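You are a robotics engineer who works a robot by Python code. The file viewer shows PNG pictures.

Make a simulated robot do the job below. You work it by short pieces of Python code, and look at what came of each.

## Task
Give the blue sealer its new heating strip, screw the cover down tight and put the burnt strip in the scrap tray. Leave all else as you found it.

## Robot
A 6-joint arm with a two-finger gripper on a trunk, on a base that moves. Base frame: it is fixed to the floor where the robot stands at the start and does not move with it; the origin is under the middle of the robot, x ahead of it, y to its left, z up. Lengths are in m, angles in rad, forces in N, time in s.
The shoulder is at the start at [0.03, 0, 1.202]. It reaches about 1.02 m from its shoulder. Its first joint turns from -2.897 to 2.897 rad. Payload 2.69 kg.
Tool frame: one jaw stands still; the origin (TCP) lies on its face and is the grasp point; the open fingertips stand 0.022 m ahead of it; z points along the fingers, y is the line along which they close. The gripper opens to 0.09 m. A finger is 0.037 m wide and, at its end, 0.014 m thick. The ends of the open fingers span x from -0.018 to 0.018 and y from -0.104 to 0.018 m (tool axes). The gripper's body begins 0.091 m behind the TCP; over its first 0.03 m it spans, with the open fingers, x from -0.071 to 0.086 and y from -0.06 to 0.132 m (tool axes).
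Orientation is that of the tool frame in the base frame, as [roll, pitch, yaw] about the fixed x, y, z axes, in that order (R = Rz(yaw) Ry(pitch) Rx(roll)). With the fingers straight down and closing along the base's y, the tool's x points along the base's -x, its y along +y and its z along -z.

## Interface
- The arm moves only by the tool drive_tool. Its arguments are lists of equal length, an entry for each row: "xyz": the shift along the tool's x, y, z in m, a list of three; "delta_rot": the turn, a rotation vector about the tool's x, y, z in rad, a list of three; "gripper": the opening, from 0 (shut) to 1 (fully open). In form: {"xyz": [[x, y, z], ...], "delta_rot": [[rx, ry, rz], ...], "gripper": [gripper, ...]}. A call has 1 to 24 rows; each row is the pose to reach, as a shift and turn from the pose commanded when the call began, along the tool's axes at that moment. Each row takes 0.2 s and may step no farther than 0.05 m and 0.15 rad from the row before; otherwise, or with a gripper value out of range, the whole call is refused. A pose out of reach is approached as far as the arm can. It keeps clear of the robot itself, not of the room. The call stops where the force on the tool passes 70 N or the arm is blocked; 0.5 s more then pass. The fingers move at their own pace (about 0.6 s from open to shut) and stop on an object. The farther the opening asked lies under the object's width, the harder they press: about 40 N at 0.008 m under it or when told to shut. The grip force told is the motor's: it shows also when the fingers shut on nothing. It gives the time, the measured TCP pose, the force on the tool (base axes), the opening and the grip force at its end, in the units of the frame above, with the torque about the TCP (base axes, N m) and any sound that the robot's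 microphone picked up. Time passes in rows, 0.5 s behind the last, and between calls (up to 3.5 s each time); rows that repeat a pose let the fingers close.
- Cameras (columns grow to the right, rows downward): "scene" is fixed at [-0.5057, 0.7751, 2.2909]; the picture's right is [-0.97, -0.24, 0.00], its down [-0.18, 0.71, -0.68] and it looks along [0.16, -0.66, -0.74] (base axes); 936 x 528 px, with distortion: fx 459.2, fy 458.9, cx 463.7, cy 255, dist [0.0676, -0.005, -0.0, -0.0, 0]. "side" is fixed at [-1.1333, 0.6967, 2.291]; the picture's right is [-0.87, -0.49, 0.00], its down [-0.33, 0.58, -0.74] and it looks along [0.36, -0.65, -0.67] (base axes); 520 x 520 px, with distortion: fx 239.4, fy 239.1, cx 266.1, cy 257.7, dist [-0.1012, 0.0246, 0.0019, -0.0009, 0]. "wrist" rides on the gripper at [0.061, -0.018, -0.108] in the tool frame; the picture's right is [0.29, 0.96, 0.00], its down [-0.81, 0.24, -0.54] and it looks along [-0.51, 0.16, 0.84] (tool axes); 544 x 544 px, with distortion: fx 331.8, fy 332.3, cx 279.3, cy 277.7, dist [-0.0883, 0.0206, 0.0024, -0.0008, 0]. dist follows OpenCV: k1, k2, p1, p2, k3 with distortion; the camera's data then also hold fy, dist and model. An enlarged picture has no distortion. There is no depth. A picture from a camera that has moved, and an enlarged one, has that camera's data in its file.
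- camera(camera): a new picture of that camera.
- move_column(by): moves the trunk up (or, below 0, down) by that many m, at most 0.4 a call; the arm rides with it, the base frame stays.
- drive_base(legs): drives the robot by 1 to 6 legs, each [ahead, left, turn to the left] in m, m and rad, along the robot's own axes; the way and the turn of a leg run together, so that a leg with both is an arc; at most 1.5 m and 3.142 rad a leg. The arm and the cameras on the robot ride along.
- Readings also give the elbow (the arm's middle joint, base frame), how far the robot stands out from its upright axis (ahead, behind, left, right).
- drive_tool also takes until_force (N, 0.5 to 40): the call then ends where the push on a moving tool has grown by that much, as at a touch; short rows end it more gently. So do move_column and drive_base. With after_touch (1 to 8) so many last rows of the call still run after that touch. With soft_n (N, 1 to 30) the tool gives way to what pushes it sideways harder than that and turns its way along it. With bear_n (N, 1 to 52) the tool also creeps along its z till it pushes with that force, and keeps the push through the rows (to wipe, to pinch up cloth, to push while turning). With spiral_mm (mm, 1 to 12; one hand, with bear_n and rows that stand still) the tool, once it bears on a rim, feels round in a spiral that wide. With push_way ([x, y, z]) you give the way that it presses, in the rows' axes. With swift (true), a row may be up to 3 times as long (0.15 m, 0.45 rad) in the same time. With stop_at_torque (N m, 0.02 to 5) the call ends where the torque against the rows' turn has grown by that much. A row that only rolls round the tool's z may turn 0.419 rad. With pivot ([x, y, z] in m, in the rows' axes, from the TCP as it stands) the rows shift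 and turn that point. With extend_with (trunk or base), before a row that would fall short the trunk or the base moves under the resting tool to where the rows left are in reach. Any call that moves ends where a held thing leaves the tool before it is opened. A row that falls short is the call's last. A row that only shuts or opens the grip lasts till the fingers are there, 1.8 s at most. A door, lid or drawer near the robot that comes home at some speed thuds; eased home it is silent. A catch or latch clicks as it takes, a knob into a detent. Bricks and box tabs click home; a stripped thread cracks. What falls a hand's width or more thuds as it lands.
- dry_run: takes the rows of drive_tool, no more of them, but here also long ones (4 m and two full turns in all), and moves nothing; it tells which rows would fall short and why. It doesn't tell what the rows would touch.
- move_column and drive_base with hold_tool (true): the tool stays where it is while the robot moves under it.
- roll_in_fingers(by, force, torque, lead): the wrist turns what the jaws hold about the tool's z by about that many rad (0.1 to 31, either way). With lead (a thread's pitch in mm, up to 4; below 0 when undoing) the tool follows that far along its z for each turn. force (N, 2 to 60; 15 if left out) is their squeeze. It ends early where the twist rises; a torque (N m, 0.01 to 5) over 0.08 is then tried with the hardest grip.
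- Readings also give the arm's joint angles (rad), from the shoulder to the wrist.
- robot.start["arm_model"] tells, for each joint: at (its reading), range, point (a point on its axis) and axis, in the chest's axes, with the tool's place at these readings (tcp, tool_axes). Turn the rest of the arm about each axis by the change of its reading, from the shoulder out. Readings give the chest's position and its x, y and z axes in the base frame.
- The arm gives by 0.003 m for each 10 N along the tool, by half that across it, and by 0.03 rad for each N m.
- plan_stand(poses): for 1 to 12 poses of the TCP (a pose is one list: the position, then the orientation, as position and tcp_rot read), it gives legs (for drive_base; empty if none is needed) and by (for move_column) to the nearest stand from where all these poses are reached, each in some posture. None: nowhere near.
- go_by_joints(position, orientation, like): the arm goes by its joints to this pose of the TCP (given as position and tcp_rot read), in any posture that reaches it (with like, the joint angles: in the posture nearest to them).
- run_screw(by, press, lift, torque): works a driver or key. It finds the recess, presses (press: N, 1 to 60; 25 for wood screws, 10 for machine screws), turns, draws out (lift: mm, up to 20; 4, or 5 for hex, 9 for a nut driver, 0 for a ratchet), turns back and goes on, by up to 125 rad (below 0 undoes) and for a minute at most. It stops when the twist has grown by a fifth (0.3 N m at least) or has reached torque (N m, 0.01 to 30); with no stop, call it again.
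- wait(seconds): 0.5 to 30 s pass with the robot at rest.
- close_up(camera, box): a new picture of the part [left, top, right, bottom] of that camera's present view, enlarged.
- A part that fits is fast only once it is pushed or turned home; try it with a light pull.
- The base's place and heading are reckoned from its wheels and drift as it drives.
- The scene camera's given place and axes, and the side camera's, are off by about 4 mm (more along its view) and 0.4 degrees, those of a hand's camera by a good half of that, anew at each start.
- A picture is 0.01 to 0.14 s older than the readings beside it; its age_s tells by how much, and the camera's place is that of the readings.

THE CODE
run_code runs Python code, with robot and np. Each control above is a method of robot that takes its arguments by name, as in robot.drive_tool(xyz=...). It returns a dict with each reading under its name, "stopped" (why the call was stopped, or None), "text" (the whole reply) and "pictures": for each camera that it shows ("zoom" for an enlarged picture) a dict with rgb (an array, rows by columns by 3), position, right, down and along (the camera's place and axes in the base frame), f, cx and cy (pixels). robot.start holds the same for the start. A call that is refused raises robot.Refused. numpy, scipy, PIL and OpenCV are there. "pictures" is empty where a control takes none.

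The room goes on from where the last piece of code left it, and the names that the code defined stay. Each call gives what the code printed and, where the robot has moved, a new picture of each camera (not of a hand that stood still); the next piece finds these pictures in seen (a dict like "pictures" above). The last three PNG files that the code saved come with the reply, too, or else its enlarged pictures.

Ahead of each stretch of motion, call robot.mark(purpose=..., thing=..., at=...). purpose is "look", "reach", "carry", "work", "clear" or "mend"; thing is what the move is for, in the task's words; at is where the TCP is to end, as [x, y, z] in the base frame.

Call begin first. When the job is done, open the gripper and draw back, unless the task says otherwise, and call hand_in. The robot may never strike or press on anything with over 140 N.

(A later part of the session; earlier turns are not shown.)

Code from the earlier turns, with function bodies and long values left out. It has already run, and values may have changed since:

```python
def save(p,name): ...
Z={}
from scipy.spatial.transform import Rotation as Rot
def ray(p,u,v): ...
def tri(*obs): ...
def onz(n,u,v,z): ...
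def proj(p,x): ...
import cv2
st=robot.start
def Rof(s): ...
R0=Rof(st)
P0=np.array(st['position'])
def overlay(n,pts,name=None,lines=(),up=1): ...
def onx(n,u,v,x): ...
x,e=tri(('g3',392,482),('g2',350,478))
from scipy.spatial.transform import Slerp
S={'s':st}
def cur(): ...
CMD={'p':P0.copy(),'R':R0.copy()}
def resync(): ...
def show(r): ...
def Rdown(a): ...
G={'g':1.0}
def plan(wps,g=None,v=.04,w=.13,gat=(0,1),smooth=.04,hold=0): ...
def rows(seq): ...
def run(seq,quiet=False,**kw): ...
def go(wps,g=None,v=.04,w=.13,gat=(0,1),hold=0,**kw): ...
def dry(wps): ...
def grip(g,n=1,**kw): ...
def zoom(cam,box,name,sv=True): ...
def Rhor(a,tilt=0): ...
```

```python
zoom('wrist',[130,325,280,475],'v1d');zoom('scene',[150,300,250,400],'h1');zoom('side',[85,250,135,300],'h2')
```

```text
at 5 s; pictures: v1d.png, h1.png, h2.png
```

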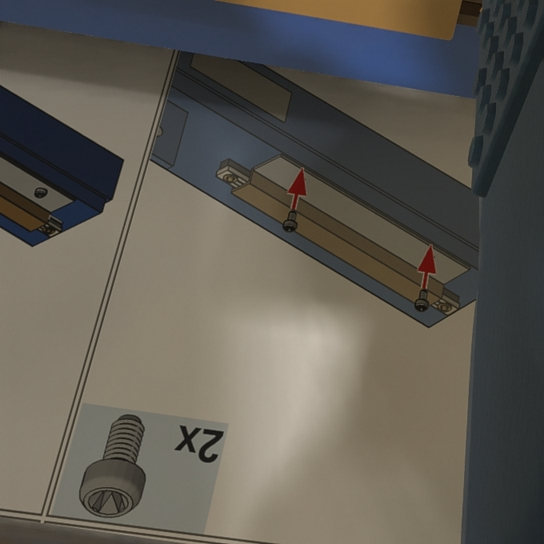

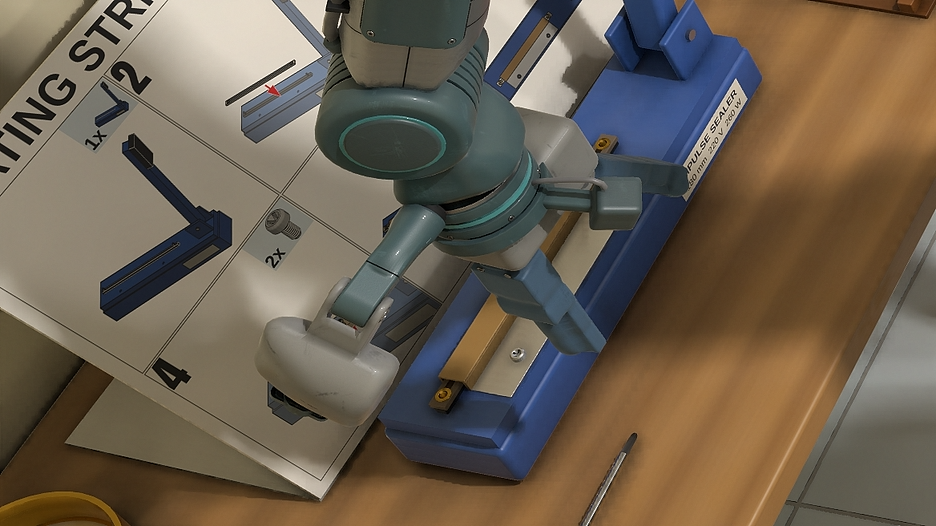

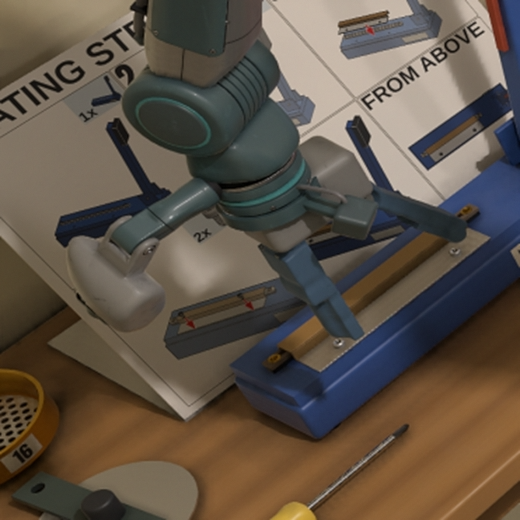

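```python
from scipy.optimize import least_squares
for n in Z:
    if 'cam' not in Z[n]: Z[n]['cam']='scene' if abs(Z[n]['position'][0]+.5057)<.01 else 'side'
OBS={
'sA':[('s1',555,149.5),('w1',458,355),('v1a',289,268),('d3',278,224),('h2',454,250)],
'sB':[('s1',435,342),('v1b',266,230),('d3',145,328),('h2',337,343),('h1',516,353)],
'c1':[('s1',600,115),('w1',422,332),('v1a',102,156),('d3',317,209)],
'hAf':[('s1',546,97),('v1a',90,349),('w1',401,377)],
'hAb':[('s1',516,92),('v1a',107,445),('w1',385,393)],
'hBf':[('s1',369,376),('v1b',426,374)],
'hBb':[('s1',337,370),('v1b',404,467)],
'tip':[('s5',585,58),('v1c',22,204),('d2',310,137),('h2',408,426)],
'gh':[('s5',287,363),('v1c',338,385),('d2',84,255)],
'gc1':[('s5',334,338),('v1c',317,355)],
'gc2':[('s5',305,398),('v1c',376,361)],
'eN':[('s4',604,394),('w1',118,73)],
'hinge':[('h1',691,35),('w1',274,369),('d3',394,103)],
'pA':[('s1',541,79),('w1',375,381)],
}
CAL={'scene':np.zeros(6),'side':np.zeros(6),'wrist':np.zeros(6)};PC={}
def key(p): return tuple(np.r_[p['tcp'][0],p['tcp'][1][0]].round(5))
def corr(p,cal=None,pc=None):
    if isinstance(p,str):p=Z[p]
    cal=cal or CAL;pc=PC if pc is None else pc
    c=cal[p['cam']];A=np.c_[p['right'],p['down'],p['along']]
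    o=np.array(p['position'])+A@c[:3];A=A@cv2.Rodrigues(c[3:])[0]
    if p['cam']=='wrist' and key(p) in pc:
        e=pc[key(p)];Q=cv2.Rodrigues(e[3:])[0];o=p['tcp'][0]+e[:3]+Q@(o-p['tcp'][0]);A=Q@A
    return o,A
def proj(p,x,cal=None,pc=None):
    if isinstance(p,str):p=Z[p]
    o,A=corr(p,cal,pc);q=A.T@(np.array(x)-o);return np.array([p['cx']+p['f']*q[0]/q[2],p['cy']+p['f']*q[1]/q[2]])
def ray(p,u,v):
    if isinstance(p,str):p=Z[p]
    o,A=corr(p);d=A@np.array([(u-p['cx'])/p['f'],(v-p['cy'])/p['f'],1]);return o,d/np.linalg.norm(d)
PT={}
def ba(verbose=True,sp=.0004,sr=.001):
    names=[k for k in OBS if len(OBS[k])>1];ks=sorted({key(Z[n]) for k in names for n,_,_ in OBS[k] if Z[n]['cam']=='wrist'})
    x0=np.r_[np.concatenate([CAL[c] for c in CAL]),np.concatenate([PC.get(k,np.zeros(6)) for k in ks]),np.concatenate([tri(*OBS[k])[0] for k in names])]
    def un(x):
        cal={c:x[6*i:6*i+6] for i,c in enumerate(CAL)};pc={k:x[18+6*i:24+6*i] for i,k in enumerate(ks)};return cal,pc,x[18+6*len(ks):].reshape(-1,3)
    def f(x):
        cal,pc,X=un(x);r=[]
        for c in cal: r+=list(cal[c]/(np.array([.004,.004,.006,.006,.006,.006])*(.55 if c=='wrist' else 1)))
        for k in ks: r+=list(pc[k]/np.array([sp]*3+[sr]*3))
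        for k,xx in zip(names,X):
            for n,u,v in OBS[k]: r+=list((proj(n,xx,cal,pc)-(u,v))/1.3)
        return np.array(r)
    s=least_squares(f,x0,x_scale=.001,loss='soft_l1',f_scale=2);cal,pc,X=un(s.x);CAL.update(cal);PC.update(pc)
    sd=np.sqrt(np.diag(np.linalg.inv(s.jac.T@s.jac)));sc,_,sX=un(sd)
    for k,xx,e in zip(names,X,sX):
        PT[k]=xx
        if verbose: print(k,xx,'sd',e,'res',[round(float(np.linalg.norm(proj(n,xx)-(u,v))),1) for n,u,v in OBS[k]])
    print(CAL,'sd wrist',sc['wrist'],'cost',s.cost)
    if verbose:
        for k in ks: print(np.array(k[:3]),PC[k])
ba()
print(np.linalg.norm(PT['sA']-PT['sB']),np.linalg.norm(PT['hAf']-PT['hBf']),np.linalg.norm(PT['hAf']-PT['hAb']))
```

```text
sA [0.5416 0.0797 0.8605] sd [0.0028 0.0026 0.0033] res [1.8, 0.8, 0.4, 1.5, 1.1]
sB [0.5355 0.1995 0.8588] sd [0.003  0.0024 0.0036] res [1.3, 0.4, 1.0, 0.9, 0.2]
c1 [0.5322 0.0517 0.8567] sd [0.0027 0.0027 0.0033] res [0.4, 1.5, 0.2, 0.6]
hAf [0.561  0.0531 0.8664] sd [0.0028 0.0027 0.0033] res [0.4, 0.2, 0.8]
hAb [0.5786 0.0546 0.8675] sd [0.0028 0.0027 0.0033] res [0.7, 0.6, 1.7]
hBf [0.5502 0.2284 0.8655] sd [0.0031 0.0024 0.0036] res [1.7, 0.5]
hBb [0.5683 0.2296 0.8669] sd [0.0031 0.0024 0.0036] res [0.4, 0.1]
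tip [0.465  0.2094 0.8009] sd [0.0029 0.0024 0.0036] res [0.2, 0.3, 0.3, 0.8]
gh [0.5052 0.3828 0.8101] sd [0.0029 0.0025 0.0036] res [0.4, 0.5, 0.6]
gc1 [0.494  0.3663 0.8066] sd [0.0029 0.0025 0.0036] res [0.1, 0.1]
gc2 [0.4883 0.3947 0.8081] sd [0.0029 0.0025 0.0036] res [0.1, 0.1]
eN [ 0.435  -0.1718  0.8171] sd [0.0027 0.0027 0.0031] res [0.5, 0.6]
hinge [ 0.5494 -0.045   0.8828] sd [0.0027 0.0027 0.0032] res [0.5, 0.5, 1.0]
pA [0.5705 0.0433 0.8659] sd [0.0028 0.0027 0.0033] res [0.5, 0.5]
{'scene': array([-0.    , -0.0009, -0.0012,  0.0071, -0.0024,  0.0003]), 'side': array([ 0.0005,  0.001 ,  0.0008, -0.004 ,  0.002 , -0.005 ]), 'wrist': array([ 0.    ,  0.0001,  0.0002, -0.002 ,  0.0019,  0.0039])} sd wrist [0.0022 0.0021 0.0032 0.0031 0.0029 0.0019] cost 9.974062757575652
[ 0.2381 -0.4095  1.0211] [ 0.      0.      0.0001  0.     -0.0002  0.0002]
[0.4394 0.2121 0.9685] [-0.     -0.     -0.0001  0.0003  0.0001 -0.0003]
0.1199604728889227 0.17563595880661823 0.01770045949975444
at 5 s; pictures: none, as the robot has not moved
```

```python
print(tri(('v1c',256,245),('s5',477,252)),tri(('v1c',462,281),('s5',382,430),('d2',108,303)))
robot.mark(purpose='reach',thing='screwdriver',at=[.433,.345,.823])
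r=go([((.432,.343,.895),Rdown(-84))],g=.5)
zoom('wrist',[0,0,544,544],'v2');zoom('wrist',[140,120,340,320],'v2a')
```

```text
(array([0.4524, 0.313 , 0.807 ]), [0.0012, 0.0012]) (array([0.4383, 0.402 , 0.817 ]), [0.0004, 0.001, 0.0008])
t 8.0 pos [0.4319 0.3437 0.8946] rot [ 3.139 -0.001 -1.464] F [0.1, -0.4, 0.2] T [0.02, -0.02, 0.03] w 0.0447 gf 0.1 q [-0.709  0.812  0.     1.862  0.003  0.464 -0.97 ] stopped None
   joints allow a turn about the tool's z of : [3.84, -1.92]
  err [-0.0001  0.0007 -0.0004] [-0.0013  0.0025  0.0021]
at 8 s; pictures: scene, wrist, side, v2.png, v2a.png
```

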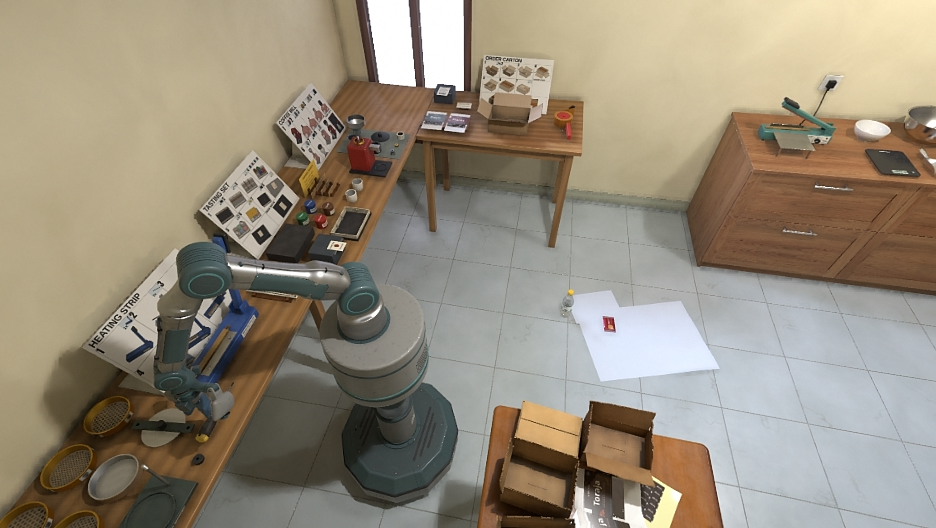

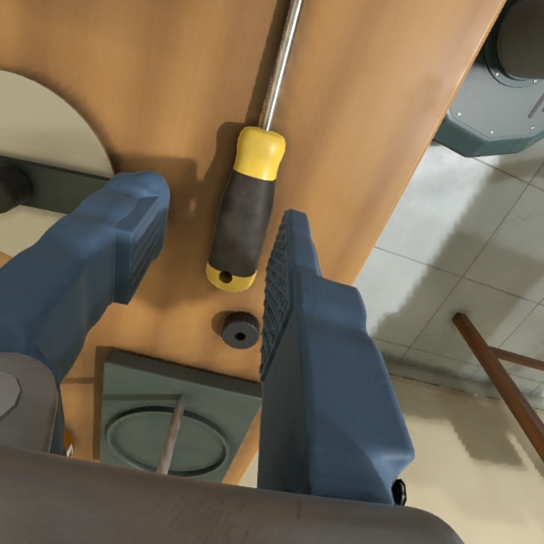

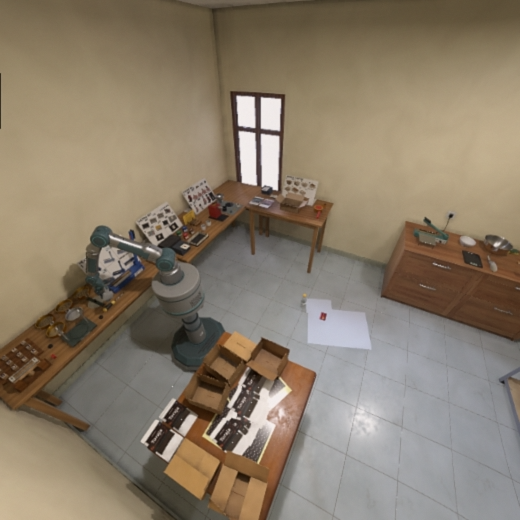

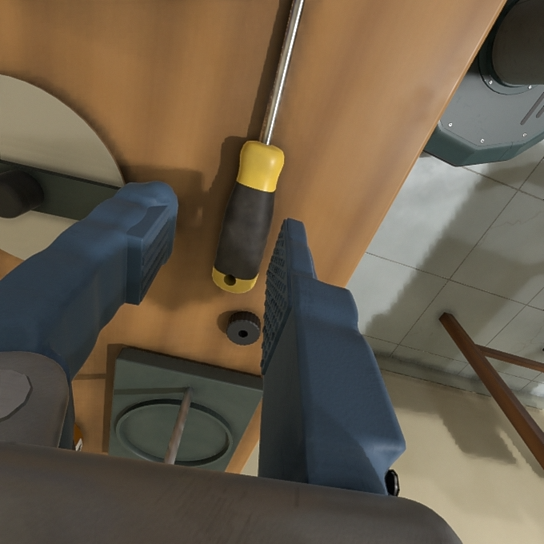

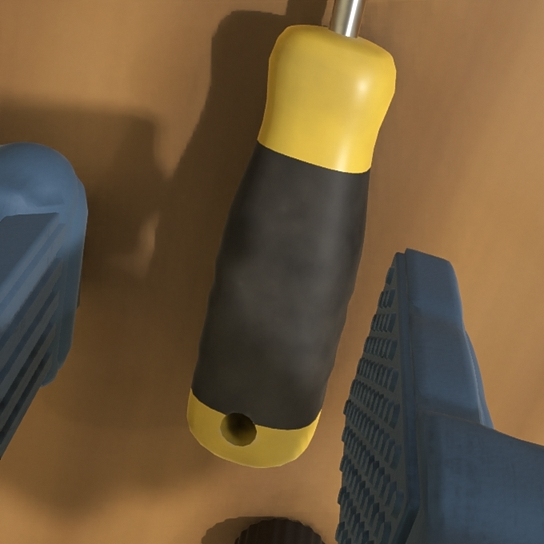

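```python
zoom('wrist',[90,290,270,470],'v2b');zoom('wrist',[0,120,220,340],'v2c');zoom('scene',[110,440,220,528],'s6')
```

```text
at 8 s; pictures: v2b.png, v2c.png, s6.png
```

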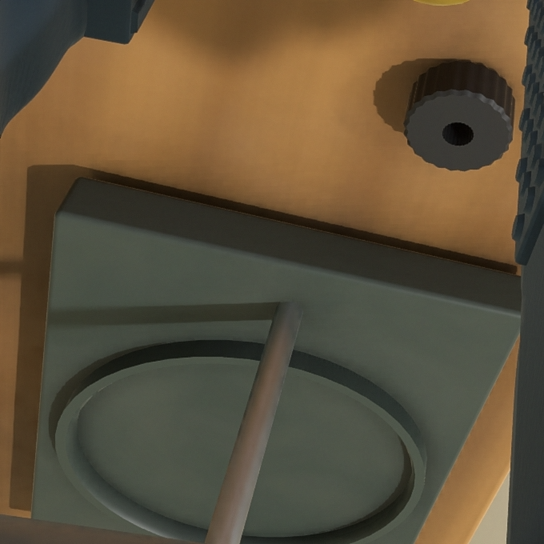

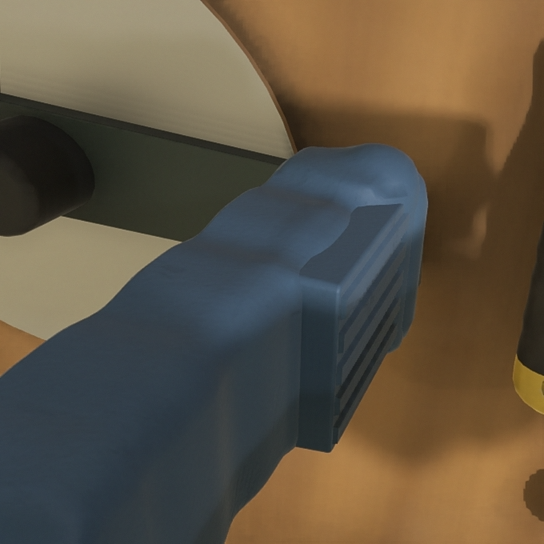

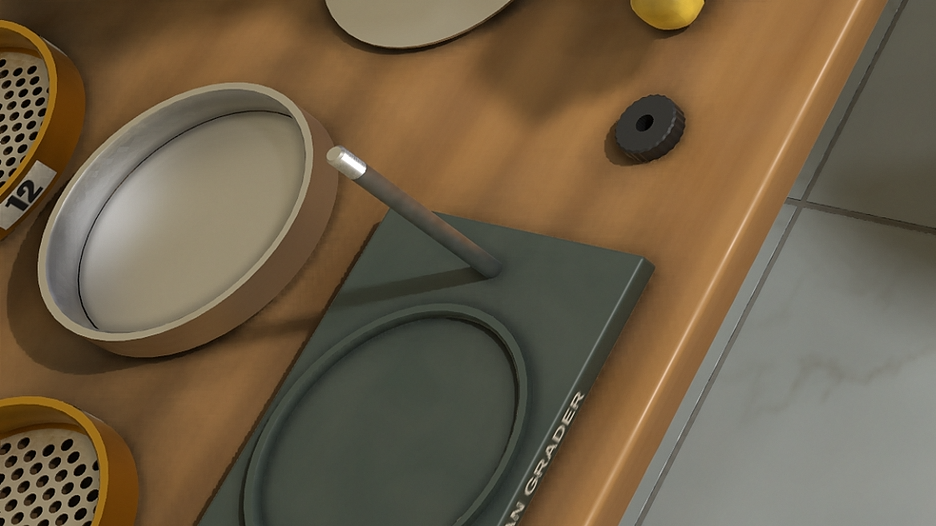

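```python
OBS['knob']=[('s6',644.5,123),('v2b',458,133),('v1',529,224),('d2',63,372)]
OBS['gp']=[('s6',393,207),('v2b',57,211)]
OBS['hole']=[('v2a',238,429),('s5',363,412),('v1c',461,303)]
ba()
def plane(n,a,b):
    o,d1=ray(n,*a);_,d2=ray(n,*b);nn=np.cross(d1,d2);nn/=np.linalg.norm(nn);return nn,nn@o
pl=[plane('v2',(299,0),(264.5,143)),plane('v1c',(60,212.5),(250,244)),plane('s5',(568,86),(482,241))]
for y in (.21,.31,.41):
    A=np.array([[n[0],n[2]] for n,c in pl]);b=np.array([c-n[1]*y for n,c in pl]);s=np.linalg.lstsq(A,b,rcond=None)[0];print(y,s,A@s-b)
pl=[plane('v2a',(333,70),(256,402)),plane('v1c',(270,248.5),(452,280)),plane('s5',(474,259),(385,425))]
for y in (.21,.31,.41):
    A=np.array([[n[0],n[2]] for n,c in pl]);b=np.array([c-n[1]*y for n,c in pl]);s=np.linalg.lstsq(A,b,rcond=None)[0];print(y,s,A@s-b)
pl=[plane('v2',(506,0),(347,288)),plane('v1',(55,0),(543,139)),plane('s5',(862,0),(592,525))]
for y in (.21,.31,.41):
    A=np.array([[n[0],n[2]] for n,c in pl]);b=np.array([c-n[1]*y for n,c in pl]);s=np.linalg.lstsq(A,b,rcond=None)[0];print('edge',y,s,A@s-b)
print(onz('v2',506,0,.79),onz('v2',347,288,.79),onz('v1',55,0,.79),onz('v1',543,139,.79))
for a,b in [((270,62),(396,80)),((258,143),(371,171)),((217,260),(355,290)),((190,390),(321,413))]:
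    A,B=onz('v2a',*a,.814),onz('v2a',*b,.814);print(A,B,np.linalg.norm(A-B))
```

```text
sA [0.5388 0.0807 0.861 ] sd [0.001  0.001  0.0032] res [1.8, 0.8, 0.4, 1.4, 1.1]
sB [0.5326 0.2003 0.8598] sd [0.0013 0.0007 0.0035] res [1.5, 0.5, 1.0, 1.0, 0.1]
c1 [0.5294 0.0527 0.8572] sd [0.0009 0.0011 0.0032] res [0.4, 1.6, 0.3, 0.6]
hAf [0.5582 0.0541 0.8668] sd [0.001  0.0011 0.0032] res [0.3, 0.2, 0.9]
hAb [0.5758 0.0556 0.8677] sd [0.001  0.0011 0.0032] res [0.6, 0.5, 1.6]
hBf [0.5472 0.2291 0.8666] sd [0.0015 0.0007 0.0035] res [1.5, 0.4]
hBb [0.5652 0.2304 0.8679] sd [0.0014 0.0007 0.0034] res [0.2, 0.1]
tip [0.4621 0.2104 0.802 ] sd [0.001  0.0007 0.0035] res [0.4, 0.2, 0.4, 0.9]
gh [0.5022 0.3834 0.8116] sd [0.0009 0.0008 0.0034] res [0.1, 0.3, 0.4]
gc1 [0.4909 0.3669 0.8081] sd [0.0009 0.0008 0.0034] res [0.3, 0.3]
gc2 [0.4853 0.3952 0.8096] sd [0.0009 0.0009 0.0034] res [0.1, 0.2]
eN [ 0.4325 -0.1705  0.8172] sd [0.0011 0.0011 0.003 ] res [0.7, 0.9]
hinge [ 0.5468 -0.044   0.883 ] sd [0.0011 0.0012 0.0032] res [0.6, 0.4, 1.1]
pA [0.5678 0.0442 0.8662] sd [0.0011 0.0012 0.0033] res [0.5, 0.5]
knob [0.4128 0.4589 0.8112] sd [0.0007 0.0009 0.0032] res [0.2, 0.8, 4.8, 0.6]
gp [0.5085 0.5266 0.8144] sd [0.0008 0.0011 0.0033] res [0.4, 0.2]
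hole [0.4415 0.3994 0.8298] sd [0.0007 0.0008 0.0032] res [0.8, 1.7, 0.3]
{'scene': array([ 0.0006, -0.0011,  0.001 ,  0.0061, -0.0024,  0.0002]), 'side': array([ 0.0005,  0.0011,  0.0002, -0.0051,  0.0025, -0.0041]), 'wrist': array([ 0.0009, -0.0007, -0.0014,  0.0008,  0.0043,  0.0054])} sd wrist [0.0009 0.0016 0.0025 0.0028 0.0026 0.0018] cost 17.56587068278107
[ 0.2381 -0.4095  1.0211] [ 0.      0.      0.     -0.0001 -0.0001  0.0002]
[0.4319 0.3437 0.8946] [ 0.     -0.     -0.0001 -0.0002  0.      0.0001]
[0.4394 0.2121 0.9685] [-0.      0.      0.0001  0.0005  0.0001 -0.0005]
0.21 [0.4622 0.8036] [ 0.0002 -0.0004  0.0002]
0.31 [0.4499 0.8096] [-0.0006  0.0013 -0.0008]
0.41 [0.4375 0.8156] [-0.0014  0.003  -0.0017]
0.21 [0.4625 0.8038] [-0.0001  0.0002 -0.0001]
0.31 [0.4496 0.8094] [-0.0003  0.0006 -0.0004]
0.41 [0.4368 0.815 ] [-0.0004  0.001  -0.0006]
edge 0.21 [0.3534 0.7825] [ 0.0018 -0.0027  0.0013]
edge 0.31 [0.347  0.7834] [ 0.0019 -0.0029  0.0013]
edge 0.41 [0.3405 0.7843] [ 0.0019 -0.003   0.0014]
[0.3558 0.1994 0.79  ] [0.3422 0.3947 0.79  ] [0.3682 0.0278 0.79  ] [0.3426 0.43   0.79  ]
[0.4613 0.3222 0.814 ] [0.4361 0.3155 0.814 ] 0.026053887103670733
[0.4584 0.3386 0.814 ] [0.4338 0.3348 0.814 ] 0.024947937435988683
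[0.4588 0.3673 0.814 ] [0.4266 0.3621 0.814 ] 0.0325897379471047
[0.4549 0.403  0.814 ] [0.4221 0.3968 0.814 ] 0.03342760992048303
at 8 s; pictures: none, as the robot has not moved
```

```python
def tray_(n,u,v):
    o,d=ray(n,u,v);p,R=Z[n]['tcp'];return R.T@(o-p),R.T@d
def tplane(n,u,v,k,c):
    o,d=tray_(n,u,v);return o+d*(c-o[k])/d[k]
def symm(n,a,b):
    f=lambda w:(tplane(n,*a,0,w[0])-tplane(n,*b,0,-w[0]))[1:]
    s=least_squares(f,[.015]);return tplane(n,*a,0,s.x[0]),s.fun
print('moving pad rear',symm('v2c',(338,287),(333,450)),'front',symm('v2c',(403,205),(400,345)))
print('fixed pad rear',symm('g4',(445/2,622/2),(298/2,985/2)),'front',symm('g4',(420/2,157/2),(326/2,440/2)))
for w in (.008,.012,.016): print(w,[tplane('v2c',u,v,0,w) for u,v in [(300,151),(385,144),(420,172),(427,200)]])
print('fixed tip',[tplane('g4',u/2,v/2,0,.018) for u,v in [(420,157),(440,150),(520,172),(403,200),(412,620)]])
zoom('side',[85,275,130,320],'h3');zoom('scene',[160,365,250,440],'h4')
```

```text
moving pad rear (array([ 0.0129, -0.0443, -0.0267]), array([-0.0006, -0.0002])) front (array([ 0.0128, -0.0455,  0.0032]), array([-0.0018, -0.0004]))
fixed pad rear (array([ 0.0149,  0.0003, -0.0406]), array([ 0.0002, -0.0001])) front (array([0.0152, 0.0006, 0.0266]), array([ 0.0003, -0.    ]))
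0.008 [array([ 0.008, -0.07 ,  0.026]), array([ 0.008 , -0.0601,  0.0419]), array([ 0.008 , -0.0504,  0.0321]), array([ 0.008 , -0.0457,  0.0195])]
0.012 [array([ 0.012 , -0.0659,  0.0157]), array([ 0.012 , -0.0568,  0.0304]), array([ 0.012 , -0.0478,  0.0213]), array([ 0.012 , -0.0435,  0.0097])]
0.016 [array([ 0.016 , -0.0618,  0.0054]), array([ 0.016 , -0.0534,  0.019 ]), array([ 0.016 , -0.0452,  0.0106]), array([ 0.016 , -0.0412, -0.0001])]
fixed tip [array([ 0.018 , -0.0005,  0.0188]), array([0.018 , 0.0014, 0.0219]), array([0.018 , 0.0086, 0.022 ]), array([ 0.018 , -0.0021,  0.0084]), array([ 0.018 , -0.0026, -0.0455])]
at 8 s; pictures: h3.png, h4.png
```

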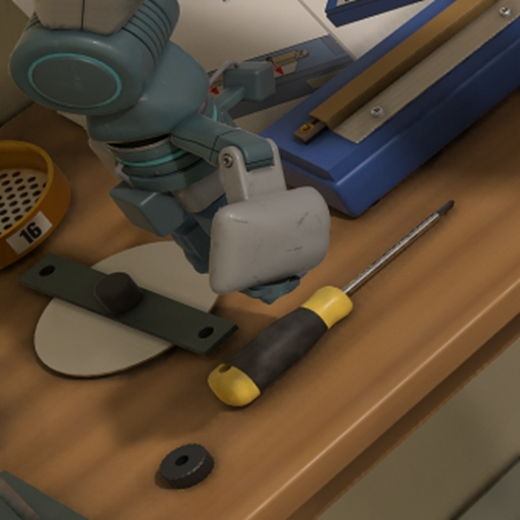

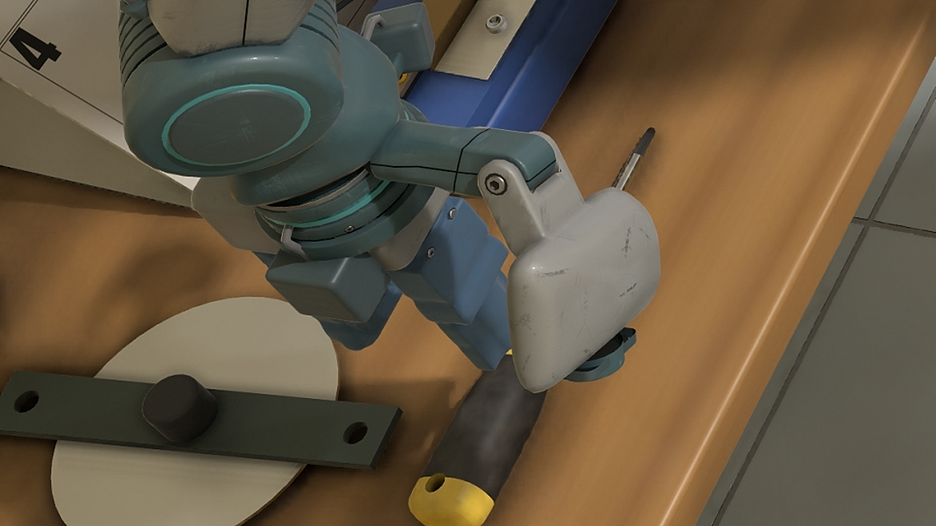

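```python
DRV0=dict(c=np.array([.4440,.355]),a=-82.8)
Rg=Rdown(-82.8);pg=np.r_[DRV0['c'],0]+.0185*Rg[:,1]
r=go([((pg[0],pg[1],.858),Rg),((pg[0],pg[1],.835),Rg)],g=.44,v=.025)
r=go([((pg[0],pg[1],.821),Rg)],v=.003,until_force=4)
zoom('wrist',[100,0,400,300],'v3')
```

```text
t 9.2 pos [0.4243 0.3532 0.8336] rot [ 3.136 -0.003 -1.446] F [-0.6, 0.1, -0.1] T [0.02, 0.02, 0.07] w 0.04 gf 0.0 q [-0.731  0.941  0.     1.82  -0.003  0.382 -0.962] stopped None
   joints allow a turn about the tool's z of : [3.84, -1.92]
  err [-0.0013  0.0005 -0.0014] [-0.0037  0.0052 -0.0009]
clock: 11.2
position: [0.4253, 0.3538, 0.8212]
tcp_rot: [3.139, -0.002, -1.447]
ft_force: [0.0, -1.9, 2.5]
torque: [-0.01, -0.02, 0.0]
gripper_width: 0.04
grip_force: 0.0
joint angles: [-0.731, 0.97, 0.0, 1.806, -0.003, 0.365, -0.962]
elbow: [0.2954, 0.238, 1.3981]
joints allow a turn about the tool's z of: [3.84, -1.92]
trunk travel left (down, up): [-0.27, 0.27]
robot x, y, heading: [-0.0035, 0.
t 11.2 pos [0.4253 0.3538 0.8212] rot [ 3.139 -0.002 -1.447] F [0.0, -1.9, 2.5] T [-0.01, -0.02, 0.0] w 0.04 gf 0.0 q [-0.731  0.97   0.     1.806 -0.003  0.365 -0.962] stopped stopped in row 6: the force on the tool changed by as much as was asked; the commanded pose now lies on the row's line, as far along as the tool got
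   joints allow a turn about the tool's z of : [3.84, -1.92]
   stopped in row 6 : the force on the tool changed by as much as was asked; the commanded pose now lies on the row's line, as far along as the tool got
  err [0. 0. 0.] [0. 0. 0.]
at 11 s; pictures: scene, wrist, side, v3.png
```

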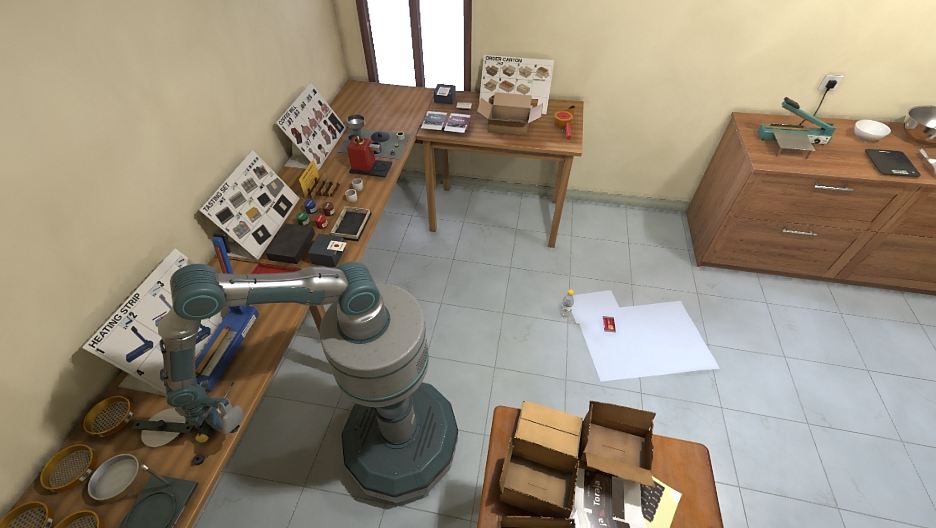

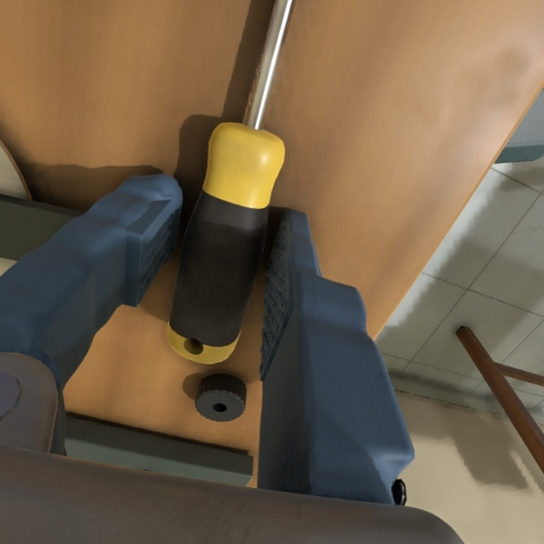

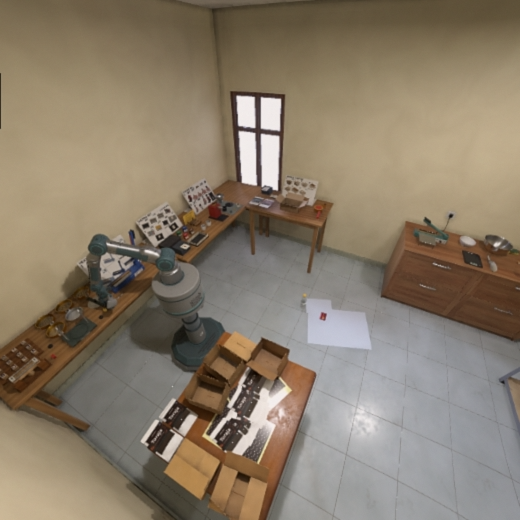

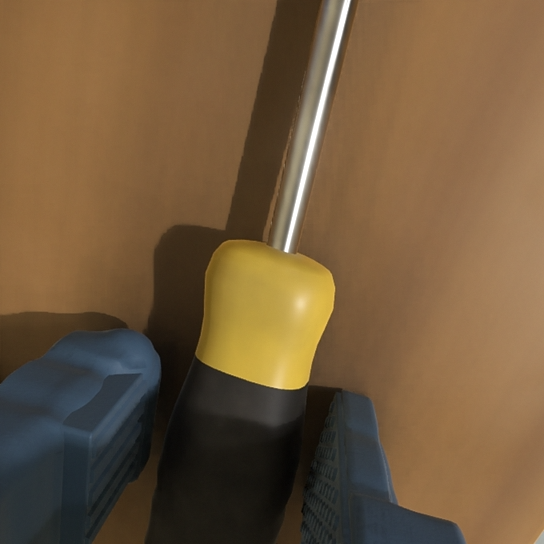

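```python
TZ=.799
print('sealer corner',onz('s1',441,499,.803),onz('v1a',544,53,.803))
p,_=cur()
r=run([(p+np.array([.0005,0,.001]),Rg,.44),(p+np.array([.002,0,.001]),Rg,.25),(p+np.array([.002,0,.001]),Rg,.24)])
PICK0=(cur()[0].copy(),Rg.copy())
robot.mark(purpose='carry',thing='screwdriver',at=[.361,.35,.823])
if r['gripper_width']>.025:
    r=go([(CMD['p']+np.array([-.005,0,.018]),Rg)],v=.01)
zoom('wrist',[100,0,400,300],'v4')
```

```text
sealer corner [0.5144 0.258  0.803 ] [0.5227 0.0957 0.803 ]
t 12.3 pos [0.4273 0.3525 0.8226] rot [-3.136 -0.002 -1.447] F [-0.9, -0.4, -0.3] T [0.03, -0.01, -0.01] w 0.0313 gf 37.6 q [-0.73   0.969  0.     1.81  -0.012  0.358 -0.955] stopped None
   joints allow a turn about the tool's z of : [4.014, -1.92]
  err [ 0.     -0.0013  0.0004] [-0.0013 -0.0058 -0.0019]
t 13.2 pos [0.4199 0.3537 0.8412] rot [-3.137 -0.001 -1.445] F [0.4, -0.6, -0.5] T [0.0, 0.03, 0.0] w 0.0313 gf 38.1 q [-0.737  0.922  0.     1.841 -0.012  0.37  -0.948] stopped None
   joints allow a turn about the tool's z of : [3.84, -1.92]
  err [-0.0024 -0.0001  0.001 ] [-0.0004 -0.0047  0.0001]
at 13 s; pictures: scene, wrist, side, v4.png
```

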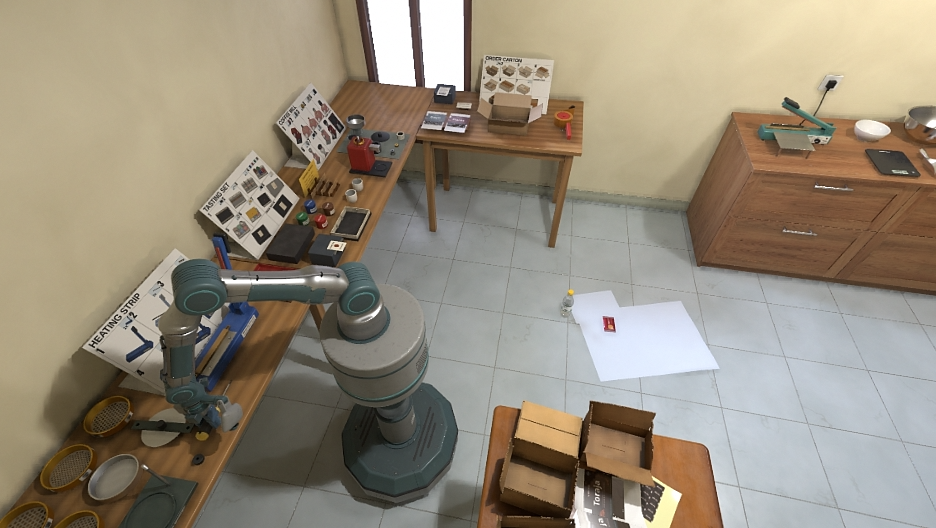

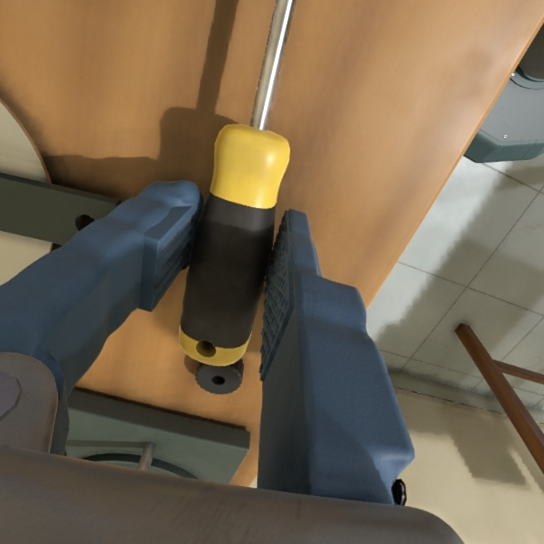

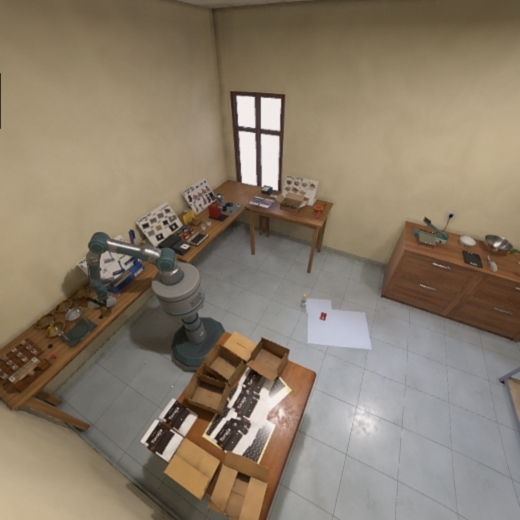

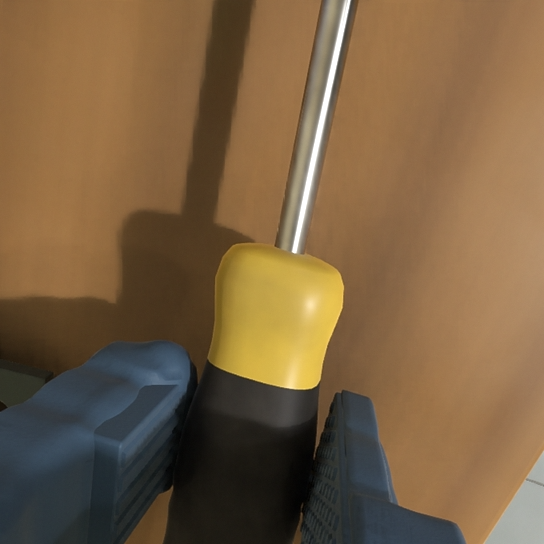

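```python
Re=Rdown(-40);pe=np.array([.3635,.3495,.8228])
dry([(pe+[0,0,.02],Re),(pe+[-.02,.015,.06],Re),(pe+[-.06,.05,.04],Rhor(-40,45)),(pe+[-.07,.055,0],Rhor(-40,4)),(pe+[-.01,.01,0],Rhor(-40,4))])
r=go([(pe+[.002,0,.016],Re),(pe+[0,0,.006],Re)],v=.02,w=.12)
r=go([(pe+[0,0,-.0005],Re)],v=.002,until_force=2.5)
zoom('wrist',[0,0,544,544],'v5')
```

```text
every row is in reach
t 15.3 pos [0.3635 0.3498 0.829 ] rot [-3.139  0.    -0.702] F [0.3, -0.6, -0.5] T [-0.01, 0.05, 0.01] w 0.0313 gf 37.3 q [-0.808  0.906  0.     1.976  0.002  0.257 -1.634] stopped None
   joints allow a turn about the tool's z of : [4.538, -1.396]
  err [0.     0.0003 0.0002] [ 0.002  -0.0017 -0.0039]
t 16.8 pos [0.3629 0.3489 0.8226] rot [-3.139  0.    -0.702] F [-0.5, -0.2, -1.7] T [0.0, 0.03, 0.0] w 0.0313 gf 37.9 q [-0.81   0.92   0.     1.969  0.002  0.248 -1.632] stopped None
   joints allow a turn about the tool's z of : [4.538, -1.396]
  err [-0.0006 -0.0006  0.0003] [ 0.002  -0.0017 -0.0039]
at 17 s; pictures: scene, wrist, side, v5.png
```

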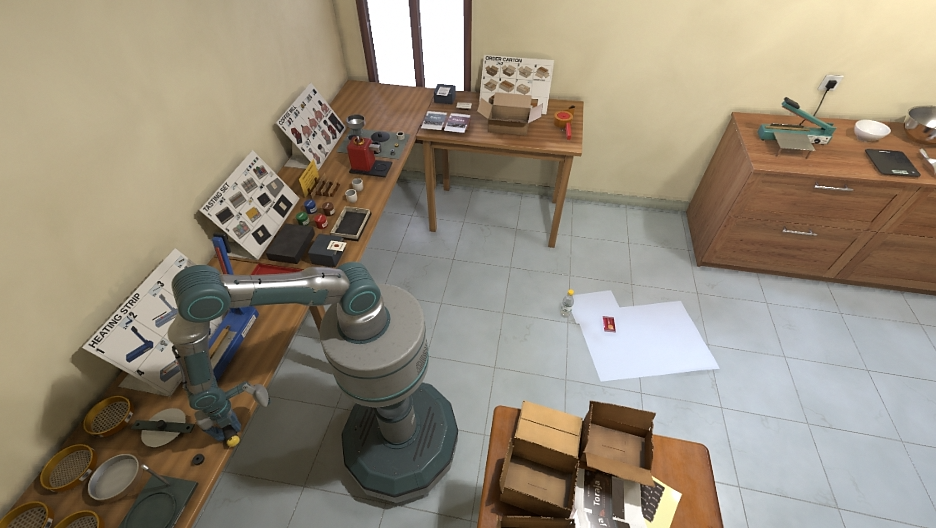

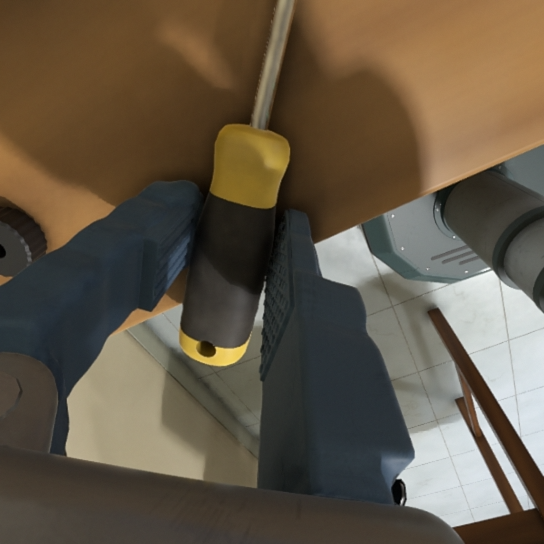

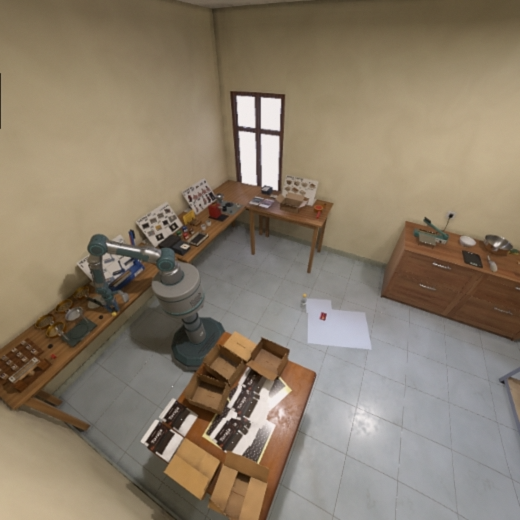

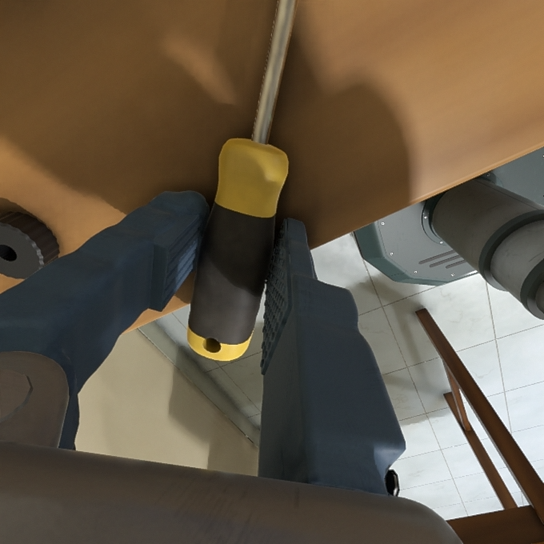

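```python
print([onz('v5',u,v,.796) for u,v in [(543,146),(309,250),(125,333)]])
print('hole',onz('v5',212,345,.830),'neck',onz('v5',259,143,.811),'band',onz('v5',244,213,.8235))
zoom('scene',[195,400,275,470],'h5');zoom('side',[95,290,130,325],'h6')
```

```text
[array([0.3569, 0.229 , 0.796 ]), array([0.3507, 0.336 , 0.796 ]), array([0.343 , 0.4569, 0.796 ])]
hole [0.3399 0.3915 0.83  ] neck [0.4072 0.3362 0.811 ] band [0.389  0.3504 0.8235]
at 17 s; pictures: h5.png, h6.png
```

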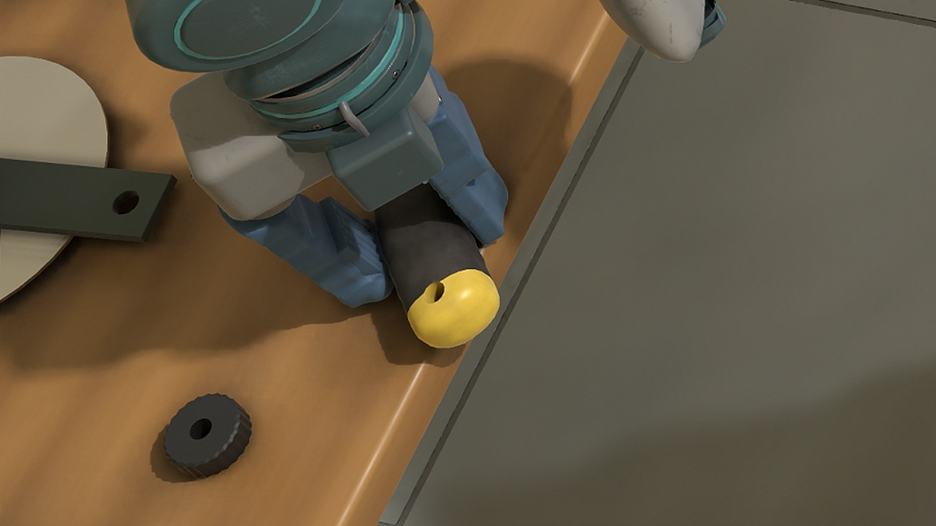

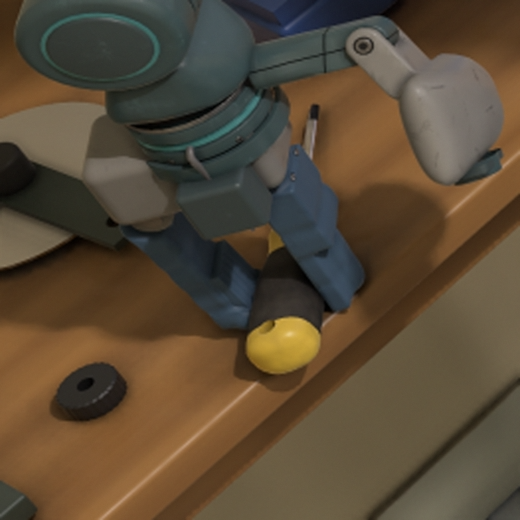

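```python
EDGE0=(cur()[0].copy(),Re.copy())
robot.mark(purpose='reach',thing='screwdriver, from behind',at=[.349,.358,.82])
pe2=pe+.003*Re[:,1]
r=run([(CMD['p'],Re,.38),(CMD['p'],Re,.42),(pe+.001*Re[:,1],Re,.48),(pe2+[0,0,.004],Re,.48),(pe2+[0,0,.01],Re,.48)])
zoom('wrist',[100,0,400,300],'v6');zoom('scene',[195,400,275,470],'h5')
```

```text
t 18.4 pos [0.3621 0.3468 0.8338] rot [-3.136 -0.004 -0.695] F [0.8, 0.1, 0.6] T [0.0, 0.0, 0.0] w 0.0431 gf 0.0 q [-0.81   0.89   0.     1.991 -0.016  0.25  -1.62 ] stopped None
   joints allow a turn about the tool's z of : [4.538, -1.396]
  err [ 0.0005 -0.0004  0.001 ] [ 0.0017 -0.0067  0.0031]
at 18 s; pictures: scene, wrist, side, v6.png, h5.png
```

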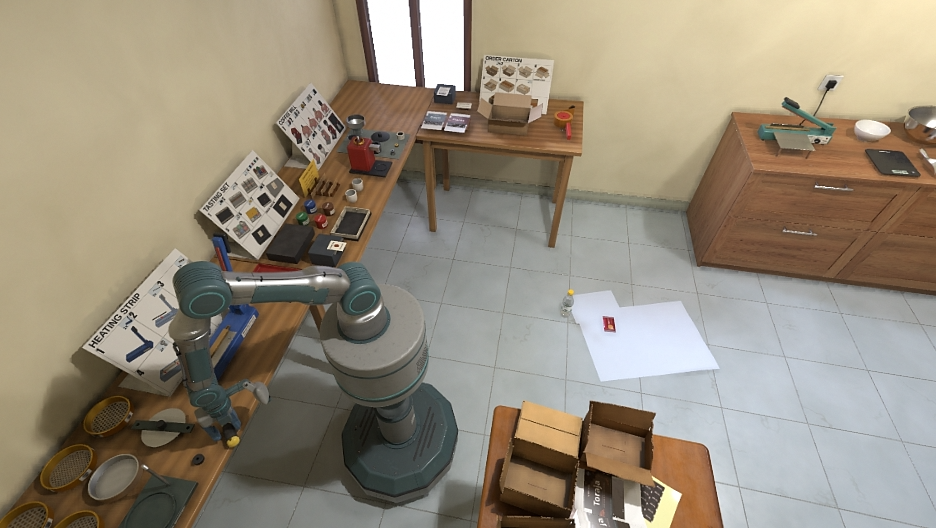

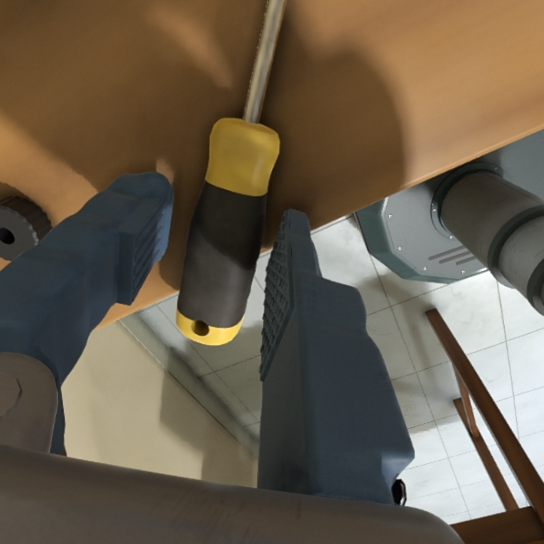

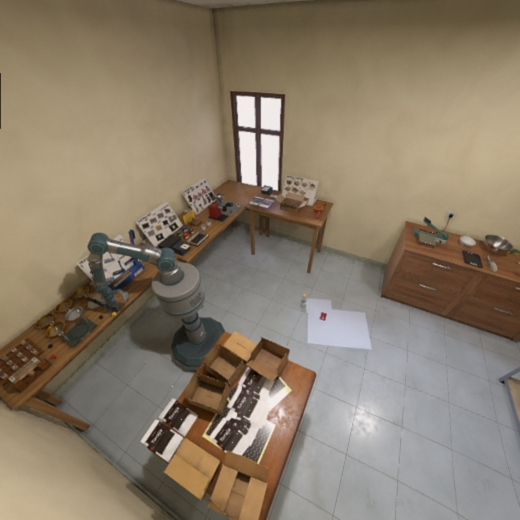

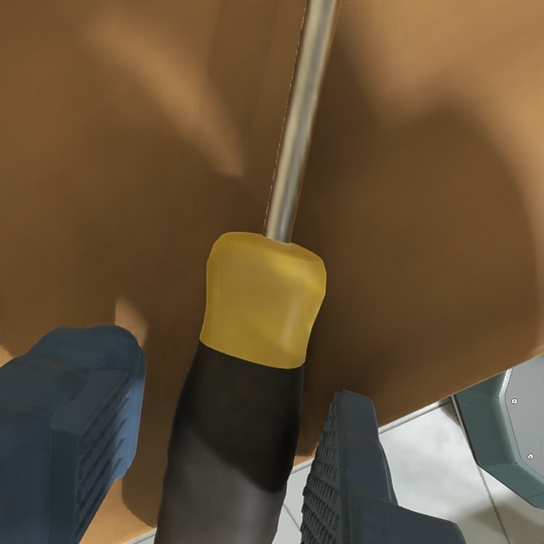

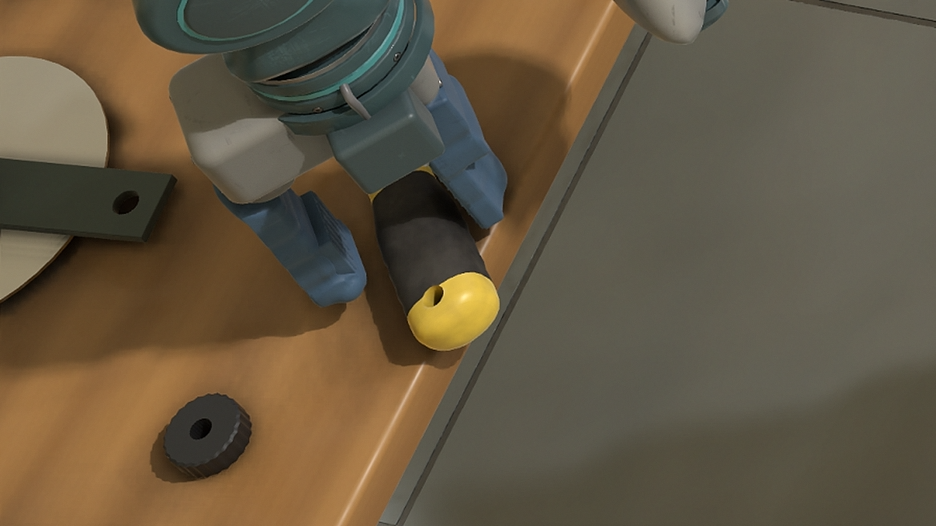

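```python
dE=Re[:,0].copy();yE=Re[:,1].copy()
pb=np.r_[pe[:2],0]+.005*yE
r=go([(pb+[0,0,.840]-.004*dE,Rhor(-40,65)),(pb+[0,0,.840]-.012*dE,Rhor(-40,25)),(pb+[0,0,.828]-.015*dE,Rhor(-40,4))],g=.5,w=.12)
zoom('wrist',[150,60,350,260],'v7');zoom('scene',[195,375,295,470],'h7');zoom('side',[100,285,150,335],'h8')
```

```text
t 21.7 pos [0.3472 0.3543 0.8294] rot [-3.1   -1.499 -0.734] F [-0.4, -0.6, -0.5] T [-0.04, 0.0, 0.01] w 0.0431 gf 0.0 q [-1.311  1.459  0.     1.48  -1.133  1.583 -0.176] stopped None
   joints allow a turn about the tool's z of : [3.142, -2.793]
  err [-0.0016 -0.001   0.0014] [ 0.0035 -0.0004  0.0056]
at 22 s; pictures: scene, wrist, side, v7.png, h7.png, h8.png
```

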